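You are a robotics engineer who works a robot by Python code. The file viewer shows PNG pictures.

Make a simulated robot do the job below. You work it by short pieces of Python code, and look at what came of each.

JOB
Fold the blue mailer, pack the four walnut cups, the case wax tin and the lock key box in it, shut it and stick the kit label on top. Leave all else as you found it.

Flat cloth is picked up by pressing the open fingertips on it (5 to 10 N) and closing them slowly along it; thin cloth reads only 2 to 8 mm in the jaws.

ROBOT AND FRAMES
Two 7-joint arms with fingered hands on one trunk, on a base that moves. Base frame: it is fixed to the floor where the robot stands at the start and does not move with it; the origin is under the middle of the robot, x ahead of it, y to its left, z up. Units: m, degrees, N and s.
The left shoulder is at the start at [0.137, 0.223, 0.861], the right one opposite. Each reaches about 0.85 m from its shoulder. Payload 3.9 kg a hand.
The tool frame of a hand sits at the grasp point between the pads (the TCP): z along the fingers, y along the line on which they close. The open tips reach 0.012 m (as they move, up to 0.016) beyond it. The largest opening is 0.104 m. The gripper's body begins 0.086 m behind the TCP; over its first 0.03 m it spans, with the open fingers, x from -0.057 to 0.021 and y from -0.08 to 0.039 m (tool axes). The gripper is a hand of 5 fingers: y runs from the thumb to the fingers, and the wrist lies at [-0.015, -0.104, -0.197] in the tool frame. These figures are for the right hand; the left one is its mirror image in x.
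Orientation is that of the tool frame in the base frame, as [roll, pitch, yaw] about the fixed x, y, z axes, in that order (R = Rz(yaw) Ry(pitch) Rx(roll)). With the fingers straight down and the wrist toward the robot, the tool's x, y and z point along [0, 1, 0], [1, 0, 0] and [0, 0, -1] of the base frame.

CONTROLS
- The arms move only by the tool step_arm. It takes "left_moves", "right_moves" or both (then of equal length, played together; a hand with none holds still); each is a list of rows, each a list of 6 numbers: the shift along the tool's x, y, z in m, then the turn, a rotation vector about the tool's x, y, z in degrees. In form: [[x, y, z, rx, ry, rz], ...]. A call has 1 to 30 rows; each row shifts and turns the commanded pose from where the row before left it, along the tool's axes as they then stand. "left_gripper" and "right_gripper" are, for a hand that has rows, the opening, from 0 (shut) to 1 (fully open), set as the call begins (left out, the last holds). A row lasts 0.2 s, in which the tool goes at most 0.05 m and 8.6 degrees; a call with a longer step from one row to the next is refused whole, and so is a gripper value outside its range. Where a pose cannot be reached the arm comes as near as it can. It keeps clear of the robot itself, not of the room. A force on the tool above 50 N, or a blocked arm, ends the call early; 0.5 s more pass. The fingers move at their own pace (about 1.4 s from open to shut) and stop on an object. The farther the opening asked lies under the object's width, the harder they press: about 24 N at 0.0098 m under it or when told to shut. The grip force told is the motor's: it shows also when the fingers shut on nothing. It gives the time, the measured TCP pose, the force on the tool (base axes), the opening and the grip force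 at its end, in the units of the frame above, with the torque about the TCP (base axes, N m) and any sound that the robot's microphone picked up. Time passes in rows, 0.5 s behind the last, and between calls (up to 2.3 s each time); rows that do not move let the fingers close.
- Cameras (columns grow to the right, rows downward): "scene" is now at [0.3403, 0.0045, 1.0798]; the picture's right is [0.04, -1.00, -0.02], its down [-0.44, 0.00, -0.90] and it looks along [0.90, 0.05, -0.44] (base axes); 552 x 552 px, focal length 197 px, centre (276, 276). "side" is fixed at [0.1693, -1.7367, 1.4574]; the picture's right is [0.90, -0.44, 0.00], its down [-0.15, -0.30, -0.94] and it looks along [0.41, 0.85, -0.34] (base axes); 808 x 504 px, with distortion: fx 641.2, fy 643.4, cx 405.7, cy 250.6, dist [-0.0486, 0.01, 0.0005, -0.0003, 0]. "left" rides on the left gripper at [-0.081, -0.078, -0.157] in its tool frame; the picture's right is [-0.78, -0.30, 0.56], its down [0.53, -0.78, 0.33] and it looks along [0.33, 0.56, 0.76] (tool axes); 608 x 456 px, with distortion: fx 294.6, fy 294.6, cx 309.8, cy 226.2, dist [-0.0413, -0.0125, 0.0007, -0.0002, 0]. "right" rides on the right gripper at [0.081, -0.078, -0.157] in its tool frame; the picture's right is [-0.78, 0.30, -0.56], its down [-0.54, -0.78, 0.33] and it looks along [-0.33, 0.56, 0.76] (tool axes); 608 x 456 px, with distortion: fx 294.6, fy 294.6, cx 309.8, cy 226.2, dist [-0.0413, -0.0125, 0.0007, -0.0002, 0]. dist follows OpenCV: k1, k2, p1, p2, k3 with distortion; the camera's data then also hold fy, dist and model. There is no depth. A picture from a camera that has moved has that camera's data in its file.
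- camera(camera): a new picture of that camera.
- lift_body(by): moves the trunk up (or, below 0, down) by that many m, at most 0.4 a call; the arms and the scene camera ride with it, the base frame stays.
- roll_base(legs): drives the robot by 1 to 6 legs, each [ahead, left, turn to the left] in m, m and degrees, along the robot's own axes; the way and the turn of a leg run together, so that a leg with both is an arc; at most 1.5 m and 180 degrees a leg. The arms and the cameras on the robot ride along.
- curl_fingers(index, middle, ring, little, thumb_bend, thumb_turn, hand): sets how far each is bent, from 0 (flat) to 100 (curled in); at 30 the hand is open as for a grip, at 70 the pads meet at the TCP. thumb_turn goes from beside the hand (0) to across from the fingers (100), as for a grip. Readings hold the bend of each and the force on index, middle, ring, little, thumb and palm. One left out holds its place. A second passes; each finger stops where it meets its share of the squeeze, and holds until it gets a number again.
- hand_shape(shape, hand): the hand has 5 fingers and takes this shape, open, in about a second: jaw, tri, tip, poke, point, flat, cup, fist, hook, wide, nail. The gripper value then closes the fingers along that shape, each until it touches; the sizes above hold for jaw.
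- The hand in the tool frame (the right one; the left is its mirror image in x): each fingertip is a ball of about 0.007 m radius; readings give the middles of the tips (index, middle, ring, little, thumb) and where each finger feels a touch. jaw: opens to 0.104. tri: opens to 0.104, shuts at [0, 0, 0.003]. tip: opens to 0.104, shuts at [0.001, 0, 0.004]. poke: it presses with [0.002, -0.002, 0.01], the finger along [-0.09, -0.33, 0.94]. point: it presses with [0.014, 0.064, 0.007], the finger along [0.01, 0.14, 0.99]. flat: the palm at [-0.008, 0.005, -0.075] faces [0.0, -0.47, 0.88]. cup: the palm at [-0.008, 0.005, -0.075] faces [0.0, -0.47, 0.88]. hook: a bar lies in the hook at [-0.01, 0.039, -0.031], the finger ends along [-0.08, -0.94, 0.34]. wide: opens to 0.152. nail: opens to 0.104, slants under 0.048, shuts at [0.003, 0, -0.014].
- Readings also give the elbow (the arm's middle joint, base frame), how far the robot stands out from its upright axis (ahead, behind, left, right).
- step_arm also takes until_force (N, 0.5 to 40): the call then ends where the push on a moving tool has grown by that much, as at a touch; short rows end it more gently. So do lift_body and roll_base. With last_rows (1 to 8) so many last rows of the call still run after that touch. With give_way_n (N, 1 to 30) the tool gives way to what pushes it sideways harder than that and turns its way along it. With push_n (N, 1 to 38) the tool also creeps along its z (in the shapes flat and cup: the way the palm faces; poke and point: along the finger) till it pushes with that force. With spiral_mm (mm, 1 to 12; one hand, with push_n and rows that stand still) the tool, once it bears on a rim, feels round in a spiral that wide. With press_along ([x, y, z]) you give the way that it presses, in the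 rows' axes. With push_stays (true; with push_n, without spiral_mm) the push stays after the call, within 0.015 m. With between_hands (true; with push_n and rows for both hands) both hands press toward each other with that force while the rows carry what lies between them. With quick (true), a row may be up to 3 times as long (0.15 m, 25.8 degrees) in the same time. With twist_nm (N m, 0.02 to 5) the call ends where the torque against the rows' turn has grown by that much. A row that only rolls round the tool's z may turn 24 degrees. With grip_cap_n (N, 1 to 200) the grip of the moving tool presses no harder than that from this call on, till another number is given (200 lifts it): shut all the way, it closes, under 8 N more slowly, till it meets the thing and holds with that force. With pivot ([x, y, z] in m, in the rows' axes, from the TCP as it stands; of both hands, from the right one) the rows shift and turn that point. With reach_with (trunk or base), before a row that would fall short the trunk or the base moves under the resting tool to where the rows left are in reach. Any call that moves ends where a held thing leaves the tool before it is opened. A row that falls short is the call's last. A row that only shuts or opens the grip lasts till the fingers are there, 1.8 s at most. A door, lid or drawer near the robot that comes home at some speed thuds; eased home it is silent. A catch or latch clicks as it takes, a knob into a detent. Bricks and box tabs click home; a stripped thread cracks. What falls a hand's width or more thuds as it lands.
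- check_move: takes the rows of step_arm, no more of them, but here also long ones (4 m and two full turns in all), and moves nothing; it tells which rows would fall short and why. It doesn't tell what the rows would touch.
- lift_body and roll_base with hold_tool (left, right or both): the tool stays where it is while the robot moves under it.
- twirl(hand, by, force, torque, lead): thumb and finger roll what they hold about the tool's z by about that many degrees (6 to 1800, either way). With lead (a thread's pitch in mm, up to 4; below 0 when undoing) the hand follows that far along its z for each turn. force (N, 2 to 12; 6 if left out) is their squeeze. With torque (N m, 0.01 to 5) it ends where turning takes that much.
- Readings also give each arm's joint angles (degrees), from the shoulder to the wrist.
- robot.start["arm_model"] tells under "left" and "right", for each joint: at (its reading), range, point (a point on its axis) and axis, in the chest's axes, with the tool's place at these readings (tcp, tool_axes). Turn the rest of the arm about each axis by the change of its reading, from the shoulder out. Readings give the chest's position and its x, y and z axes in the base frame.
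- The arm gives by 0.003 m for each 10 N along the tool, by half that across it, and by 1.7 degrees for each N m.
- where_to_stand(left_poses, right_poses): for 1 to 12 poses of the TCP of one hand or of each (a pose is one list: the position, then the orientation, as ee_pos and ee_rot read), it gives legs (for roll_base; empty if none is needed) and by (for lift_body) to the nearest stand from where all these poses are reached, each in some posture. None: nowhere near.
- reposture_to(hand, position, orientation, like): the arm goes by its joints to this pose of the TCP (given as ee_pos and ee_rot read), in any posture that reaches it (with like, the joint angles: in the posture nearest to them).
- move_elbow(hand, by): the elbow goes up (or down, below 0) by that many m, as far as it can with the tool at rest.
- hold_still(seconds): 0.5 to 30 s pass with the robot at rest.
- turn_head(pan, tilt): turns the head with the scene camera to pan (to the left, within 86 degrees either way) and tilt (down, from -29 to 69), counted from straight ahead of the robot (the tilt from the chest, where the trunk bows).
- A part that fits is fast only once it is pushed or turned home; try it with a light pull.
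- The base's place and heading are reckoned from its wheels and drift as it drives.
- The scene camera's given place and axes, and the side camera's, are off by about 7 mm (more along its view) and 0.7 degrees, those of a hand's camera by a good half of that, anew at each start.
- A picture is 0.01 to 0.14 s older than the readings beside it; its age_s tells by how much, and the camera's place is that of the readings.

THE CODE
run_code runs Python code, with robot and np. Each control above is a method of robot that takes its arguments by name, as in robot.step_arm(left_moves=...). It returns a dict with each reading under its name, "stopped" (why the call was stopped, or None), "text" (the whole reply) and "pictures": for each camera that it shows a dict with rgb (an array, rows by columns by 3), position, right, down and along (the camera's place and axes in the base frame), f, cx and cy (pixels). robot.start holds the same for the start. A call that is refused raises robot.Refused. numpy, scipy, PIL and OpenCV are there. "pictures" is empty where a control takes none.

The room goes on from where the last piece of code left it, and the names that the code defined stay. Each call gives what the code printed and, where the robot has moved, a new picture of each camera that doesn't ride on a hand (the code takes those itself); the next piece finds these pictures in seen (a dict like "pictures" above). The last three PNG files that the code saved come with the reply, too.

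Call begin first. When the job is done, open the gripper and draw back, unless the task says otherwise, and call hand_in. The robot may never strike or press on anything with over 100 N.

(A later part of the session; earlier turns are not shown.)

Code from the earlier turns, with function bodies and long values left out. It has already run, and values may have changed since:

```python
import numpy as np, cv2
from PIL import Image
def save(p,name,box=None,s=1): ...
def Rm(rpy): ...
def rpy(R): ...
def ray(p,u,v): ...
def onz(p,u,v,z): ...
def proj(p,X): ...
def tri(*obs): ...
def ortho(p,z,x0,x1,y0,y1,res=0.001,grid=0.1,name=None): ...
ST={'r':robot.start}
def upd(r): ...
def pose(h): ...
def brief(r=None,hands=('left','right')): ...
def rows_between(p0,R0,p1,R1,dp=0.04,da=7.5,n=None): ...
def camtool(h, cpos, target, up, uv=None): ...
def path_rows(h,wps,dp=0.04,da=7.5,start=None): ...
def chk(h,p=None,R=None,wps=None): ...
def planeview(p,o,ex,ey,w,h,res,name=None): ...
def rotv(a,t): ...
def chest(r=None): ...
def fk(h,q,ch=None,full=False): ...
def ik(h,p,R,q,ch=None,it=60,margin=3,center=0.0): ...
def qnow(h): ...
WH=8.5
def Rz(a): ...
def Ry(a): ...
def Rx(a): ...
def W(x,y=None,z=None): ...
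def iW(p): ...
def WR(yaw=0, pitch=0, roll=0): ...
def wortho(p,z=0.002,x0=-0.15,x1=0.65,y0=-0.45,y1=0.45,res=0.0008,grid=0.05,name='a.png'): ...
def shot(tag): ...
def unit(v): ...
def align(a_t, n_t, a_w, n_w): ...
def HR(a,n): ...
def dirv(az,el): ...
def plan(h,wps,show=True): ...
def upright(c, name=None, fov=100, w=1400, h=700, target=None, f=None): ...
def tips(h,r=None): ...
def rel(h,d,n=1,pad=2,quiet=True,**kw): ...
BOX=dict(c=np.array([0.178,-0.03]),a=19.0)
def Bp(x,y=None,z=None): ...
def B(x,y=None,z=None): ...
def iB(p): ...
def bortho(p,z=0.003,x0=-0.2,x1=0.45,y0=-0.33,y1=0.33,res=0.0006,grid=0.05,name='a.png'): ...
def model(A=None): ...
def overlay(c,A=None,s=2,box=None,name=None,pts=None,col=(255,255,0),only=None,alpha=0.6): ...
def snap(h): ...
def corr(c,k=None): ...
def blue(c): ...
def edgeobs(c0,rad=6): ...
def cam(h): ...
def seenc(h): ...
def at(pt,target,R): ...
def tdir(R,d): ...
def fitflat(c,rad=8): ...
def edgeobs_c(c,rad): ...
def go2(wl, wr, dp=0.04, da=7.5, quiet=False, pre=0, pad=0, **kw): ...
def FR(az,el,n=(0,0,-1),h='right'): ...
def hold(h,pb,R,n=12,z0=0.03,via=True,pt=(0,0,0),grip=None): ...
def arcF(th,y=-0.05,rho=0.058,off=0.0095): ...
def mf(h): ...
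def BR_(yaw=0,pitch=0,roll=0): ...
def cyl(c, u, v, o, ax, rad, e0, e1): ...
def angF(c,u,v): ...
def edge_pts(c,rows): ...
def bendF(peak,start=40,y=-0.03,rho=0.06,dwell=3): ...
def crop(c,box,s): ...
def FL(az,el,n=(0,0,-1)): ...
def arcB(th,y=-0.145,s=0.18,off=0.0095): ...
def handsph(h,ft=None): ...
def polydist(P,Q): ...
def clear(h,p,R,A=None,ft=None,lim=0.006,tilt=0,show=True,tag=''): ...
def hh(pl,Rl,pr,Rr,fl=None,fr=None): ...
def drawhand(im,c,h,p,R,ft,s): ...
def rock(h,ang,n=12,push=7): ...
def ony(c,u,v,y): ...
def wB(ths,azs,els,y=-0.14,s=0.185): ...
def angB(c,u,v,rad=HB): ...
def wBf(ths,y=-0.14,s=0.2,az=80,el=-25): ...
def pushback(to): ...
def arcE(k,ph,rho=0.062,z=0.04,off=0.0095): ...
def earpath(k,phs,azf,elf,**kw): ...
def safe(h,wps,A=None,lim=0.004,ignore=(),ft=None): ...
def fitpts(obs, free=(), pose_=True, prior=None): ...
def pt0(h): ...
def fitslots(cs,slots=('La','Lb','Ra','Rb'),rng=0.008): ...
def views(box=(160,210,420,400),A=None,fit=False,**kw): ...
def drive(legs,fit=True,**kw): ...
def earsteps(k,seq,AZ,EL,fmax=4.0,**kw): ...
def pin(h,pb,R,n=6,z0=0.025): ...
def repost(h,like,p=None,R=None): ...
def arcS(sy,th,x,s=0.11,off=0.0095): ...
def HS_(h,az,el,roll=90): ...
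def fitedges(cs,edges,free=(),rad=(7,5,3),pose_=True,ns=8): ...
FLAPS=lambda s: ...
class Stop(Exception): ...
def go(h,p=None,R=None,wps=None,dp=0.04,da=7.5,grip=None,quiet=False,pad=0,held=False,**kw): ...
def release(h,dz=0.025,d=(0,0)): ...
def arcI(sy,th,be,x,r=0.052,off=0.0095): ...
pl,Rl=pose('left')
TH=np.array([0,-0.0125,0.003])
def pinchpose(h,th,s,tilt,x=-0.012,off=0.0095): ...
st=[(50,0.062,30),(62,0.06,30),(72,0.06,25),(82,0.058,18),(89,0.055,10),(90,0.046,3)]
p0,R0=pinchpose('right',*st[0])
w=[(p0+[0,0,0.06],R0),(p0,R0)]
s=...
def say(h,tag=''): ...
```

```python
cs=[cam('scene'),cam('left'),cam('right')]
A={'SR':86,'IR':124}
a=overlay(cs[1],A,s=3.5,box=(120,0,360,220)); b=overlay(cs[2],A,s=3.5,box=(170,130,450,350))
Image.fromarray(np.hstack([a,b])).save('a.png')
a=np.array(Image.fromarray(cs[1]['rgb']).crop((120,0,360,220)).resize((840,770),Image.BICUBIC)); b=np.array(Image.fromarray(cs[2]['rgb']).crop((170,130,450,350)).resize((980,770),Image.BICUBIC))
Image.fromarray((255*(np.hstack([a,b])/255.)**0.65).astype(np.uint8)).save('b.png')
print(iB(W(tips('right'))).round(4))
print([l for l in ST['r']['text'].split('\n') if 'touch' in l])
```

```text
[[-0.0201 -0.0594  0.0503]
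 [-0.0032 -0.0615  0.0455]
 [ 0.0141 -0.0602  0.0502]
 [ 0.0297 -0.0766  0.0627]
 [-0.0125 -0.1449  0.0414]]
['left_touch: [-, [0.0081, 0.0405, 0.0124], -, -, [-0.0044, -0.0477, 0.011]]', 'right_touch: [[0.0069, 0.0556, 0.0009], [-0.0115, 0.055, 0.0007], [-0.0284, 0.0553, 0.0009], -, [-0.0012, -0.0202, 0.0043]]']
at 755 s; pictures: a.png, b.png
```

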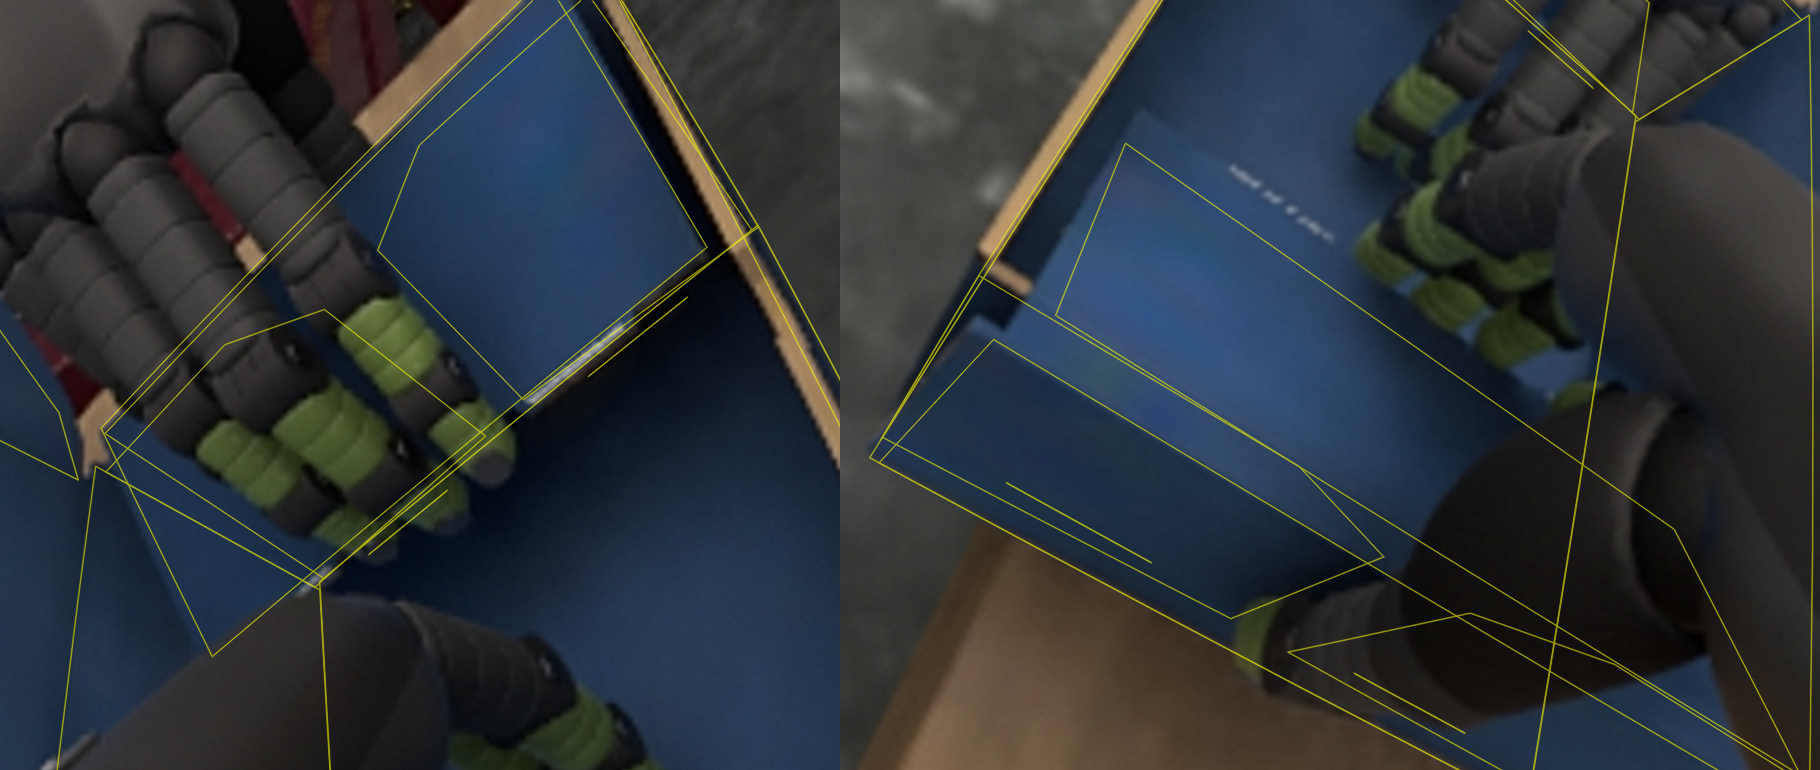

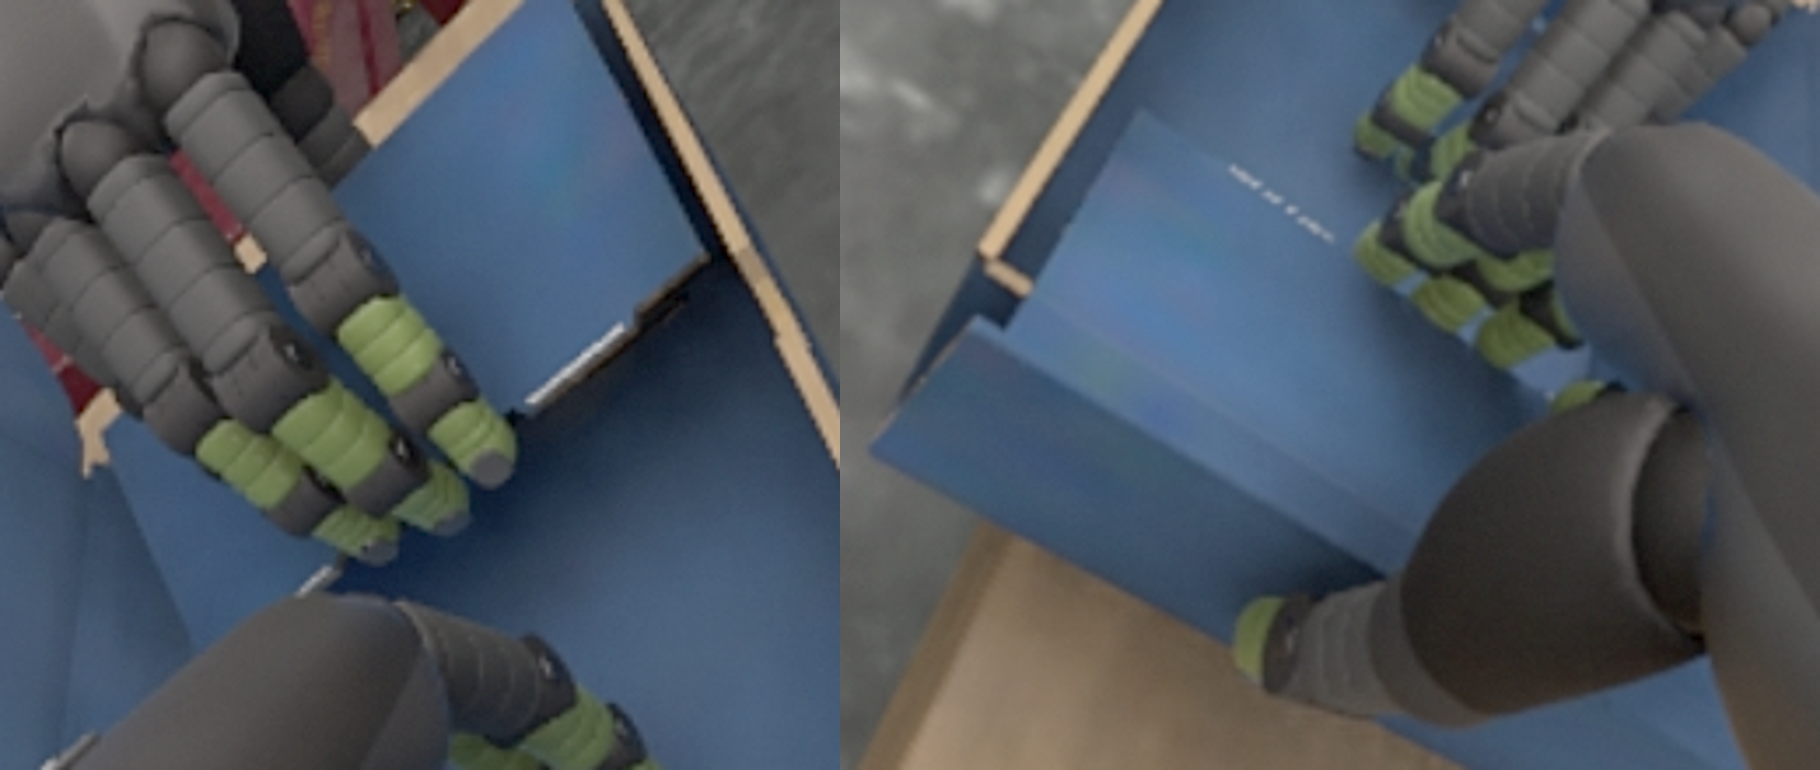

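```python
def curl4(h,b,wait=0.0):
    r=upd(robot.curl_fingers(index=b,middle=b,ring=b,little=b,hand=h))
    if wait: 
        t=r['text']; r=upd(robot.hold_still(seconds=wait))
        ex=[l for l in t.split('\n') if 'sound' in l.lower()]
        if ex: print(ex)
    return r
rel('right',(0,-0.005,0),pad=2); say('right')
curl4('right',22); say('right',22)
rel('right',(0,-0.005,0),pad=2); say('right')
curl4('right',12); say('right',12)
print(ST['r']['right_fingertips'][4],iB(pose('right')[0]))
go('right',*pinchpose('right',92,0.06,22),dp=0.005,da=4,quiet=True,pad=3); say('right','tilted')
curl4('right',36,0.5); say('right',36)
cs=views(A={'SR':88,'IR':105})
```

```text
[0.63 1.91 0.81] [2.3, 7.2, 3.5, 0.0, 9.2, 0.1] thumb [-0.0122 -0.1439  0.0419] mid [-0.0033 -0.0602  0.0446] [30.0, 30.0, 30.0, 43.0] other [-0.86 -0.18 22.6 ] []
22 [-0.26  0.22  0.69] [0.1, 0.1, 0.0, 0.0, 0.8, 0.1] thumb [-0.0119 -0.1456  0.0397] mid [-0.0024 -0.0516  0.0481] [23.0, 23.0, 23.0, 28.0] other [-0.64  0.54 22.58] []
 [0.21 1.58 1.01] [3.2, 0.0, 0.0, 0.0, 0.3, 0.0] thumb [-0.012  -0.1495  0.0414] mid [-0.0022 -0.0551  0.0488] [23.0, 23.0, 24.0, 23.0] other [-0.55  0.55 22.8 ] []
12 [-0.06 -0.32  0.18] [0.1, 0.1, 0.0, 0.1, 0.6, 0.1] thumb [-0.0129 -0.1503  0.042 ] mid [-0.0029 -0.0382  0.0589] [12.0, 12.0, 12.0, 11.0] other [-0.26  0.88 22.17] []
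[-0.0009, -0.0236, 0.005] [-0.0139 -0.127   0.0482]
tilted [-0.36 -1.04 -0.37] [0.0, 0.1, 0.0, 0.1, 0.8, 0.0] thumb [-0.0106 -0.1535  0.0543] mid [-0.0004 -0.0513  0.1076] [12.0, 12.0, 12.0, 11.0] other [-0.44  0.56 22.19] []
36 [ 0.11 -0.38 -0.01] [0.1, 0.3, 0.1, 0.1, 0.8, 0.1] thumb [-0.0098 -0.1522  0.0535] mid [-0.0002 -0.0828  0.0842] [36.0, 36.0, 36.0, 36.0] other [-0.31  1.03 22.49] []
at 763 s; pictures: scene, side, a.png, b.png
```

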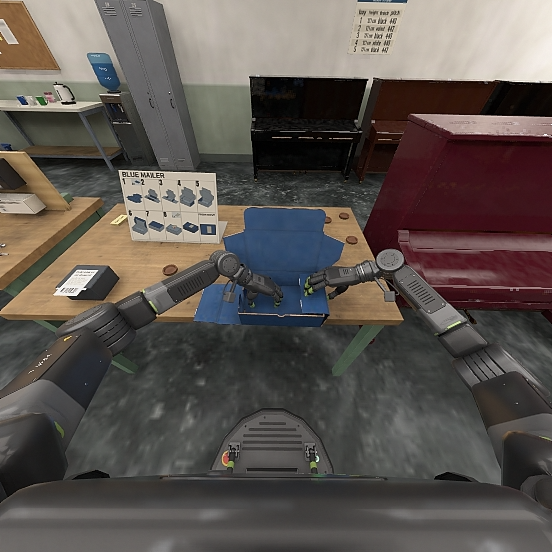

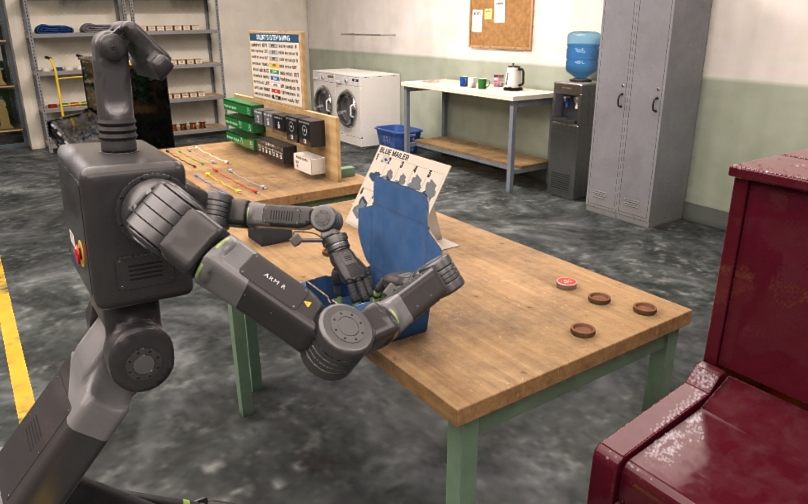

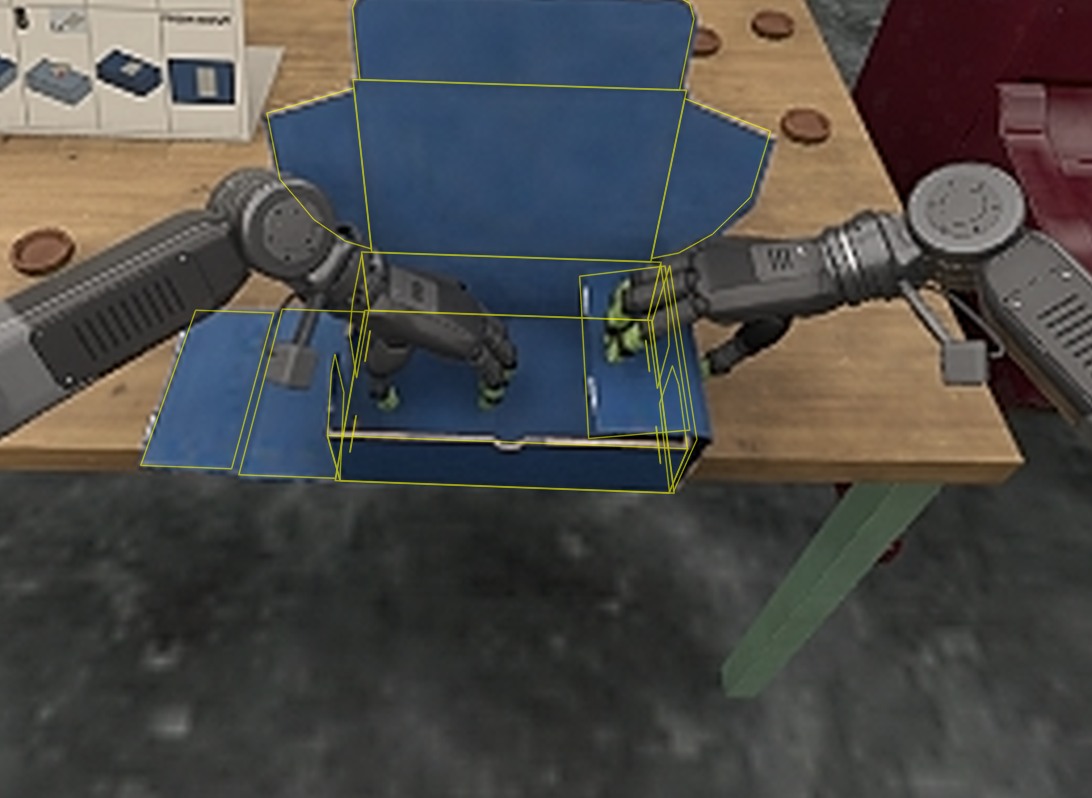

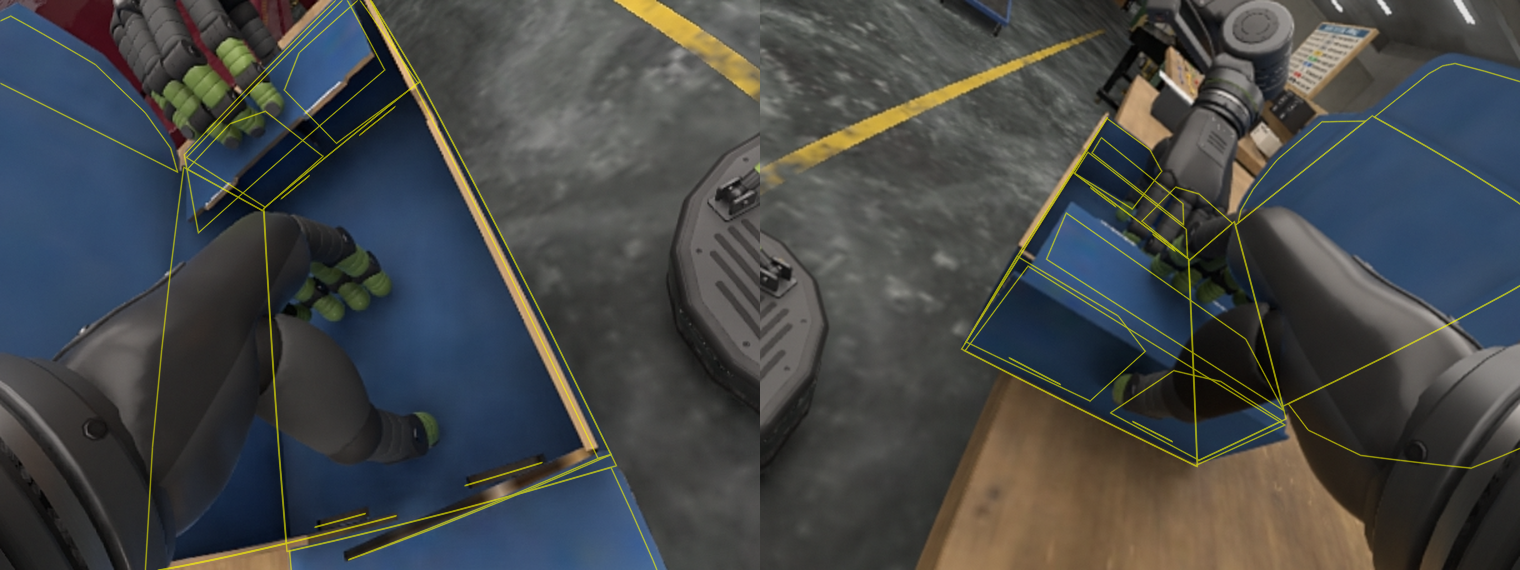

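```python
r=upd(robot.curl_fingers(index=44,middle=44,ring=44,little=44,hand='right')); say('right',44)
r=upd(robot.curl_fingers(thumb_bend=66,hand='right')); upd(robot.hold_still(seconds=0.5)); say('right','thumb'); print(ST['r']['right_fingertips'],ST['r']['right_bend'])
for s,tilt in ((0.058,20),(0.056,12),(0.052,5),(0.046,0)):
    TH=np.array(ST['r']['right_fingertips'][4])
    go('right',*pinchpose('right',90,s,tilt,off=0.007),dp=0.004,da=3,quiet=True,pad=3); say('right',(s,tilt)); print('    ',ST['r']['right_fingertips'][4])
    if np.linalg.norm(mf('right'))>8: break
cs=views(A={'SR':89,'IR':138})
```

```text
44 [-0.01 -0.33  0.46] [0.2, 0.0, 0.0, 0.1, 0.5, 0.0] thumb [-0.0106 -0.1516  0.0538] mid [-0.0013 -0.0923  0.0804] [44.0, 44.0, 44.0, 46.0] other [-0.96  0.66 22.41] []
thumb [ 0.33 -3.18  0.12] [0.1, 0.2, 0.1, 0.0, 1.3, 0.0] thumb [-0.0133 -0.1418  0.062 ] mid [-0.0013 -0.0939  0.0804] [44.0, 45.0, 44.0, 45.0] other [-0.05  1.52 22.68] []
[[0.006, 0.0411, 0.0042], [-0.0108, 0.0399, 0.0027], [-0.0284, 0.0421, 0.0001], [-0.0419, 0.0413, -0.0121], [0.0013, -0.0114, 0.0018]] [44.0, 45.0, 44.0, 45.0, 66.0, 100.0]
t=768.2 stopped=stopped in row 4 (right hand): the held thing left the tool; the commanded pose is now the measured one
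 R p=[0.6945, -0.5559, 0.8469] rot=[159.9, -0.1, -173.0] F=[1.0, -0.7, 0.3] w=0.0419 gf=1.6 ff=[0.1, 0.4, 0.0, 0.1, 1.4, 0.0]
  right joints allow a turn about the tool's z of: [210.0, -120.0] | stopped in row 4 (right hand): the held thing left the tool; the commanded pose is now the measured one
Traceback (most recent call last):
  File "code109", line 5, in <module>
    go('right',*pinchpose('right',90,s,tilt,off=0.007),dp=0.004,da=3,quiet=True,pad=3); say('right',(s,tilt)); print('    ',ST['r']['right_fingertips'][4])
    ~~^^^^^^^^^^^^^^^^^^^^^^^^^^^^^^^^^^^^^^^^^^^^^^^^^^^^^^^^^^^^^^^^^^^^^^^^^^^^^^^^
  File "code84", line 15, in go
    if bad: raise Stop(r['stopped'] or 'out of reach')
            ^^^^^^^^^^^^^^^^^^^^^^^^^^^^^^^^^^^^^^^^^^
Stop: stopped in row 4 (right hand): the held thing left the tool; the commanded pose is now the measured one
at 768 s; pictures: scene, side
```

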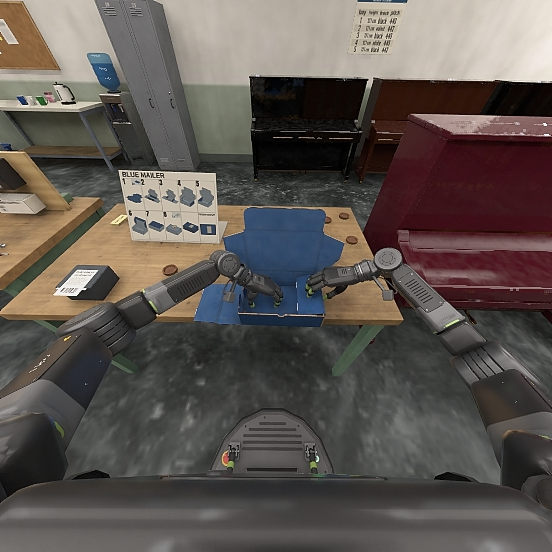

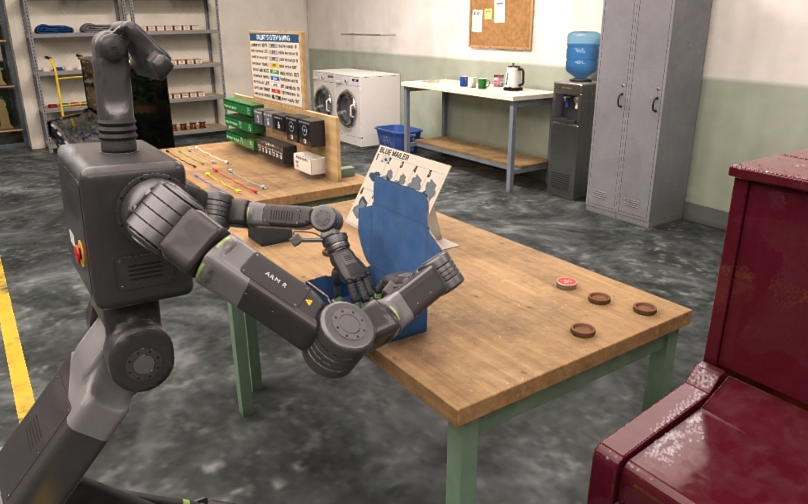

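```python
def gor(h,p,R,**kw):
    for k in range(5):
        try: return go(h,p,R,**kw)
        except Stop as e:
            if 'left the tool' not in str(e): raise
_b=brief
for s,tilt in ((0.058,19),(0.056,12),(0.052,5),(0.046,0)):
    TH=np.array(ST['r']['right_fingertips'][4]); TH[1]=max(TH[1],-0.016)
    gor('right',*pinchpose('right',90,s,tilt,off=0.007),dp=0.004,da=3,quiet=True,pad=3); say('right',(s,tilt)); print('    ',ST['r']['right_fingertips'][4])
    if np.linalg.norm(mf('right'))>8: break
cs=views(A={'SR':89,'IR':138})
```

```text
t=770.0 stopped=stopped in row 5 (right hand): the held thing left the tool; the commanded pose is now the measured one
 R p=[0.6934, -0.5569, 0.8472] rot=[160.9, -0.1, -173.1] F=[2.2, -3.5, 0.3] w=0.0381 gf=2.3 ff=[0.3, 0.4, 0.0, 0.0, 3.7, 0.1]
  right joints allow a turn about the tool's z of: [210.0, -120.0] | stopped in row 5 (right hand): the held thing left the tool; the commanded pose is now the measured one
t=771.1 stopped=stopped in row 3 (right hand): the held thing left the tool; the commanded pose is now the measured one
 R p=[0.6917, -0.558, 0.8469] rot=[161.0, 0.0, -173.3] F=[3.1, -10.4, 0.3] w=0.0348 gf=5.9 ff=[0.2, 0.7, 0.0, 0.0, 11.1, 0.0]
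  right joints allow a turn about the tool's z of: [210.0, -120.0] | stopped in row 3 (right hand): the held thing left the tool; the commanded pose is now the measured one
t=772.4 stopped=stopped in row 3 (right hand): the held thing left the tool; the commanded pose is now the measured one
 R p=[0.6908, -0.5547, 0.8484] rot=[161.0, -0.3, -173.2] F=[1.0, -8.5, 0.4] w=0.0369 gf=5.4 ff=[0.7, 0.1, 0.0, 0.0, 9.1, 0.1]
  right joints allow a turn about the tool's z of: [210.0, -120.0] | stopped in row 3 (right hand): the held thing left the tool; the commanded pose is now the measured one
(0.058, 19) [ -0.56 -11.68  -0.22] [0.4, 0.0, 0.0, 0.1, 11.3, 0.0] thumb [-0.013  -0.1387  0.0629] mid [-0.0022 -0.0902  0.0788] [44.0, 44.0, 44.0, 44.0] other [-0.69  3.57 22.89] []
     [0.0008, -0.0098, 0.0023]
at 774 s; pictures: scene, side, a.png, b.png
```

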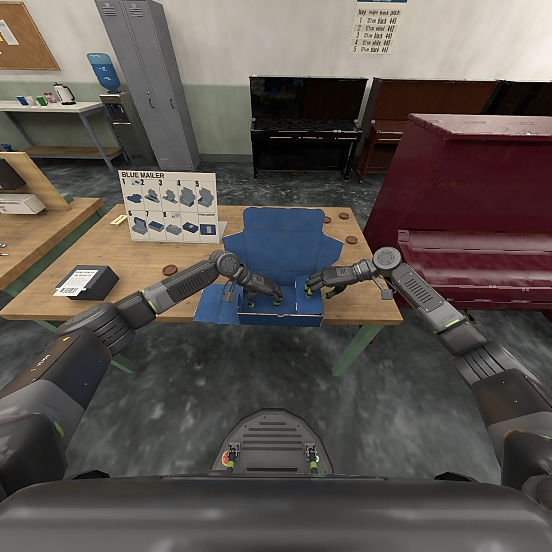

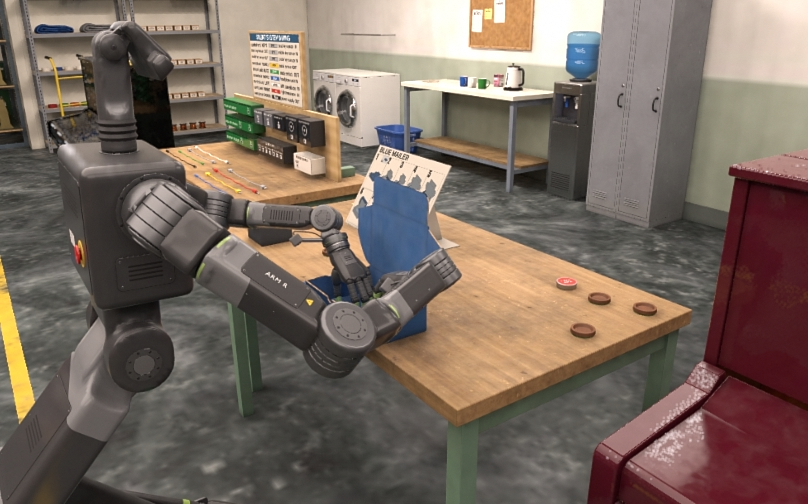

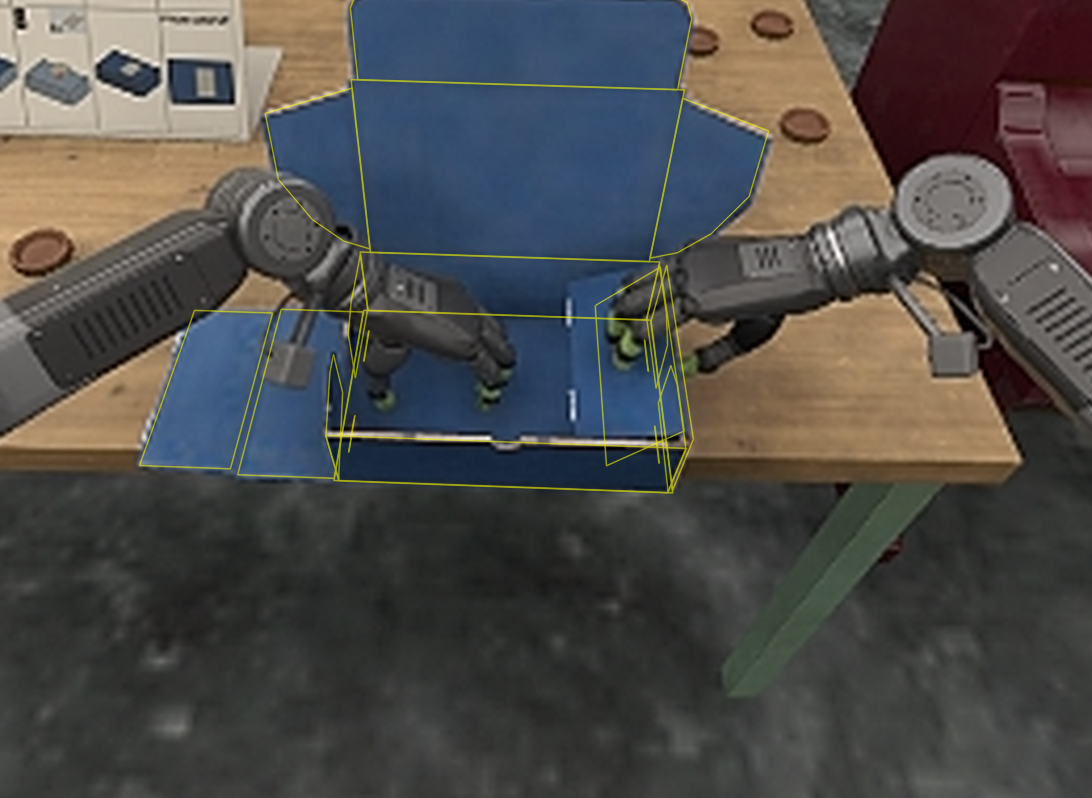

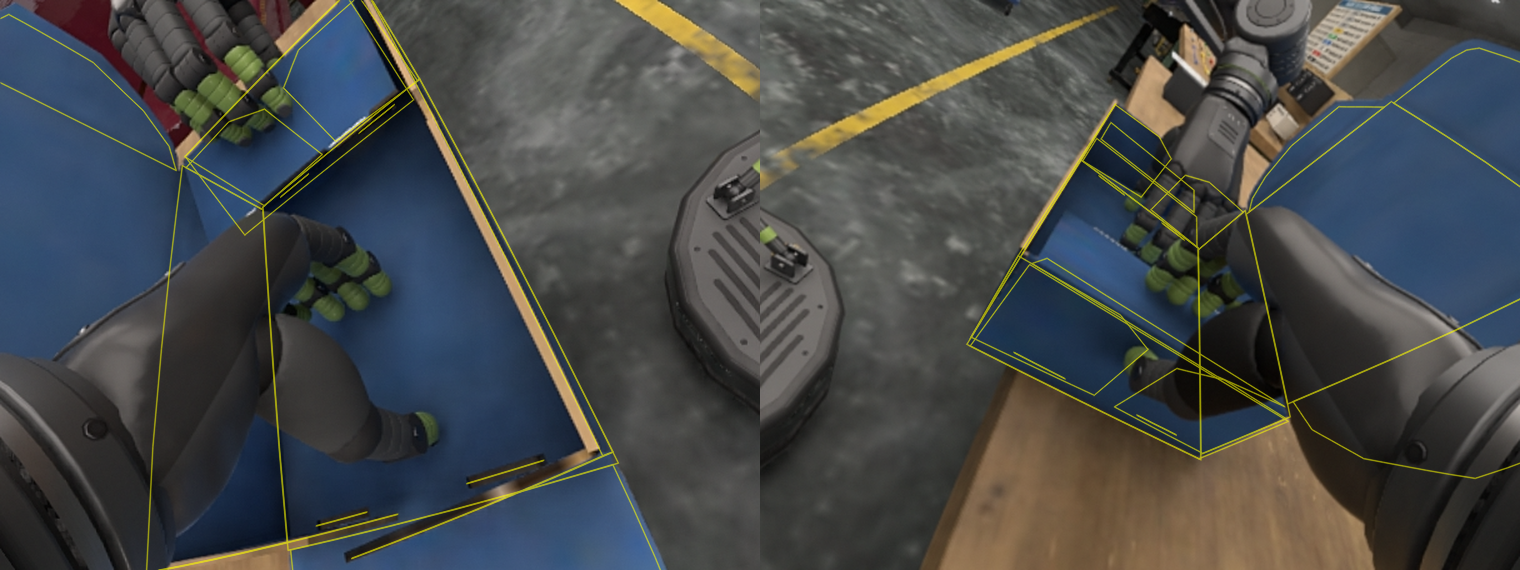

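```python
def step(h,d=(0,0,0),tilt=0,piv=None,n=2,pad=3):
    # shift d (box axes) and tilt (deg, + swings the fingers forward) about the tool point piv, added to the commanded pose
    p,R=pose(h); piv=np.array(ST['r'][h+'_fingertips'][4] if piv is None else piv,float)
    R1=R@Rx(-tilt) ; p1=p+R@piv-R1@piv+Rz(WH+BOX['a'])@np.array(d,float)
    rows=rows_between(p,R,p1,R1,n=n)+[[0.0]*6]*pad
    return upd(robot.step_arm(**{h+'_moves':rows}))
def trim(h,want=-3.0,tol=2.0,k=0.00035,it=3):
    sg=1 if h=='right' else -1
    for i in range(it):
        f=sg*mf(h)[1]
        if abs(f-want)<tol: break
        step(h,(0,sg*float(np.clip((f-want)*k,-0.003,0.003)),0),n=1)
print(np.round((BR_(90,10)-BR_(90,0)@Rx(-10)),3).any())
trim('right'); say('right','trim')
for k in range(4):
    r=step('right',(0,0,-0.003),-4.7,n=3); say('right',(k,r['stopped'] is not None)); trim('right'); say('right','  trim'); 
    if np.linalg.norm(mf('right'))>10: break
print(ST['r']['right_ee_rot'],ST['r']['right_fingertips'][4])
cs=views(A={'SR':90,'IR':138})
```

```text
False
trim [ 0.17 -4.69 -0.04] [0.1, 0.5, 0.0, 0.0, 5.1, 0.0] thumb [-0.0129 -0.1386  0.0644] mid [ 0.0017 -0.0938  0.0752] [43.0, 43.0, 44.0, 44.0] other [-1.17  4.13 21.97] []
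(0, False) [-0.47 -6.35  1.28] [0.2, 2.5, 0.1, 0.0, 8.1, 0.0] thumb [-0.0139 -0.1391  0.0641] mid [-0.0039 -0.0967  0.0715] [44.0, 45.0, 44.0, 44.0] other [-0.99  3.16 22.49] []
  trim [ 0.1  -3.95  0.64] [0.0, 1.9, 0.0, 0.0, 6.0, 0.1] thumb [-0.0138 -0.1387  0.0646] mid [-0.0023 -0.0967  0.0709] [44.0, 45.0, 44.0, 44.0] other [-0.27  3.54 21.83] []
(1, False) [-0.39 -6.25  3.74] [0.1, 2.1, 0.0, 0.0, 7.3, 0.0] thumb [-0.0139 -0.139   0.0644] mid [-0.0036 -0.0984  0.0656] [44.0, 46.0, 44.0, 44.0] other [-0.4   3.19 21.69] []
  trim [ 0.34 -4.43  3.74] [0.1, 2.4, 0.0, 0.0, 6.3, 0.1] thumb [-0.0137 -0.1389  0.0635] mid [-0.0033 -0.1001  0.0648] [44.0, 46.0, 44.0, 44.0] other [-0.4   2.32 21.5 ] []
(2, False) [-0.54 -5.52  6.36] [0.0, 2.5, 0.0, 0.1, 7.4, 0.0] thumb [-0.0136 -0.1405  0.0639] mid [-0.0021 -0.1014  0.0604] [44.0, 47.0, 44.0, 44.0] other [ 0.58  3.14 20.79] []
  trim [ 0.04 -4.06  5.36] [0.0, 2.8, 0.0, 0.1, 5.9, 0.0] thumb [-0.0141 -0.1394  0.0627] mid [-0.0027 -0.1018  0.0597] [44.0, 47.0, 44.0, 44.0] other [-0.54  2.86 21.7 ] []
(3, False) [-0.47 -4.7   7.08] [0.1, 3.2, 0.0, 0.0, 6.3, 0.0] thumb [-0.0137 -0.1393  0.0625] mid [-0.0025 -0.102   0.0565] [44.0, 47.0, 44.0, 44.0] other [ 0.77  2.89 20.6 ] []
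  trim [-0.47 -4.7   7.08] [0.1, 3.2, 0.0, 0.0, 6.3, 0.0] thumb [-0.0137 -0.1393  0.0625] mid [-0.0025 -0.102   0.0565] [44.0, 47.0, 44.0, 44.0] other [ 0.77  2.89 20.6 ] []
[179.6, 0.0, -173.1] [0.001, 0.0, -0.0019]
at 788 s; pictures: scene, side, a.png, b.png
```

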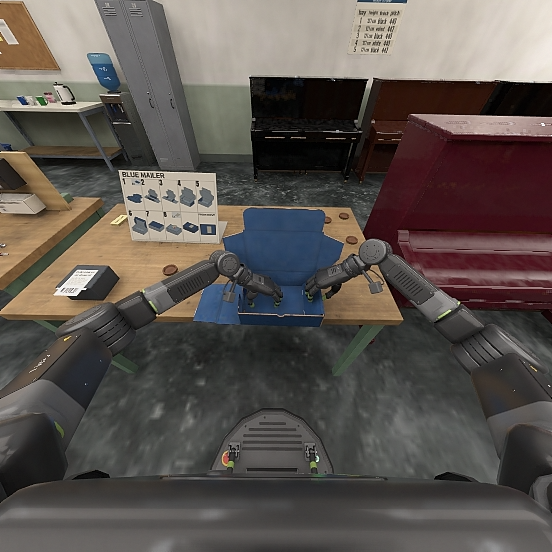

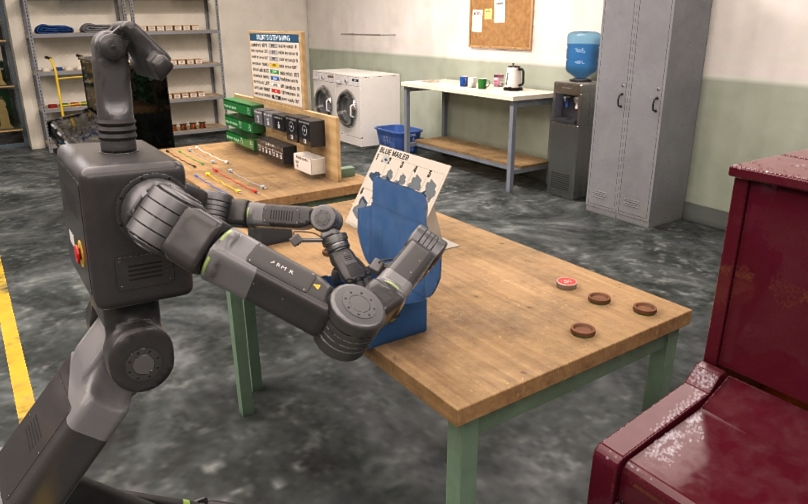

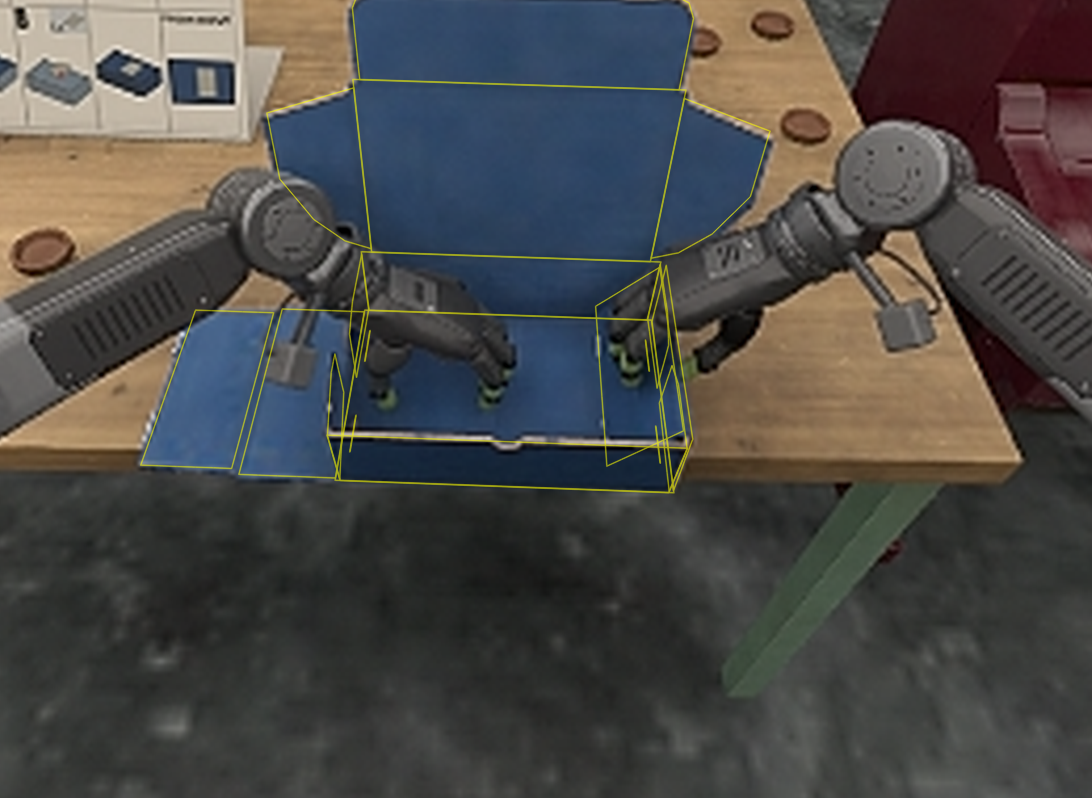

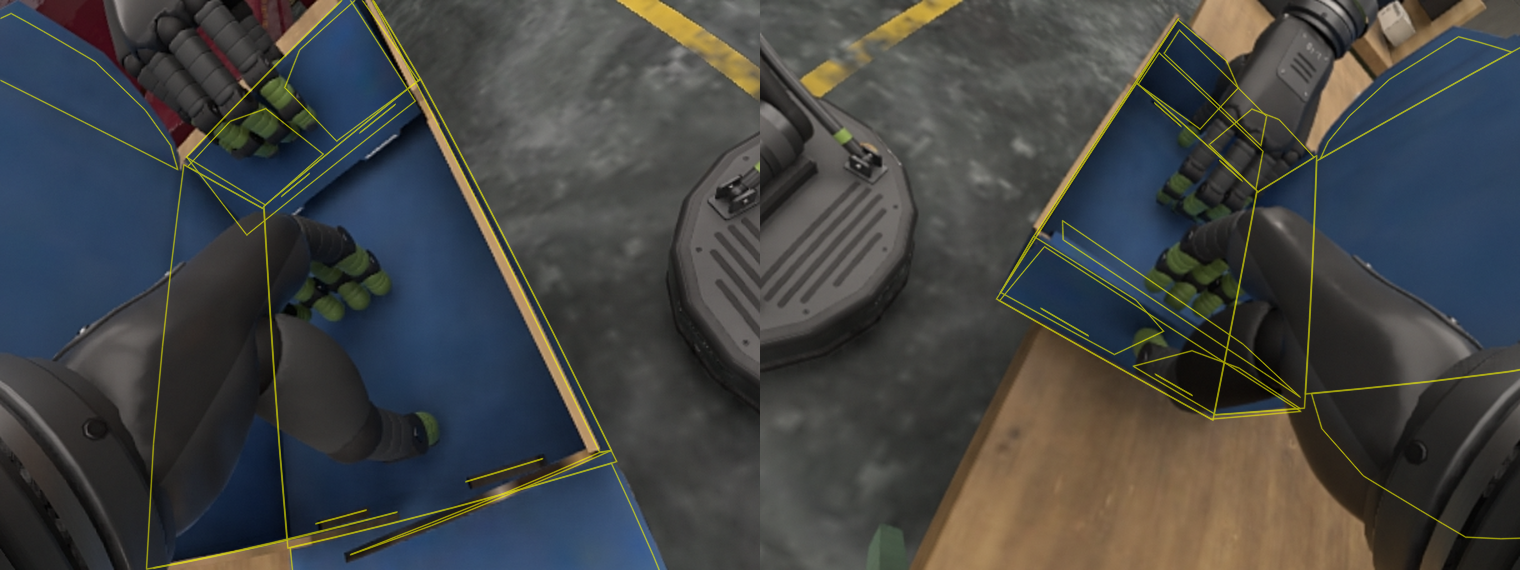

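```python
for k in range(5):
    trim('right',want=-1.0,tol=1.5,k=0.0005,it=2)
    r=step('right',(0,0,-0.005),0,n=2); say('right',(k,r['stopped'] is not None)); print('    ',ST['r']['right_fingertips'][4],iB(pose('right')[0]).round(4))
    if np.linalg.norm(mf('right'))>16: break
cs=views(A={'SR':90,'IR':158})
```

```text
(0, False) [-0.09 -2.49  5.98] [1.1, 2.1, 0.0, 0.0, 4.9, 0.0] thumb [-0.0138 -0.1396  0.0554] mid [-0.0024 -0.1042  0.0503] [46.0, 47.0, 44.0, 44.0] other [ 0.04  2.51 20.86] []
     [0.0011, 0.0017, -0.0022] [-0.0127 -0.1413  0.0532]
(1, False) [-0.17 -2.6   5.4 ] [1.1, 1.7, 0.1, 0.1, 4.9, 0.0] thumb [-0.0128 -0.141   0.0506] mid [-0.0009 -0.1046  0.0459] [46.0, 47.0, 44.0, 44.0] other [-0.1  2.6 21.6] []
     [0.0016, 0.0007, -0.0018] [-0.0112 -0.1417  0.0488]
(2, False) [ 0.4  -2.64  3.09] [0.6, 0.5, 0.9, 0.0, 3.9, 0.2] thumb [-0.0136 -0.1385  0.0442] mid [-0.0013 -0.0981  0.0374] [42.0, 42.0, 45.0, 44.0] other [-0.22  2.36 21.19] []
     [0.0005, 0.002, -0.0029] [-0.0131 -0.1405  0.0413]
(3, False) [ 0.34 -1.6   5.03] [1.4, 1.7, 0.0, 0.0, 4.0, 0.0] thumb [-0.013  -0.1405  0.04  ] mid [-0.0008 -0.1034  0.0344] [46.0, 46.0, 44.0, 44.0] other [-0.19  2.01 20.91] []
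     [0.0005, 0.002, -0.0029] [-0.0125 -0.1425  0.0371]
(4, False) [ 0.13 -0.33  6.44] [2.3, 2.7, 0.0, 0.0, 4.1, 0.1] thumb [-0.0138 -0.1395  0.0368] mid [-0.0024 -0.1016  0.0316] [45.0, 45.0, 44.0, 44.0] other [ 0.44  1.81 20.91] []
     [0.0005, 0.002, -0.0029] [-0.0133 -0.1415  0.0339]
at 799 s; pictures: scene, side, a.png, b.png
```

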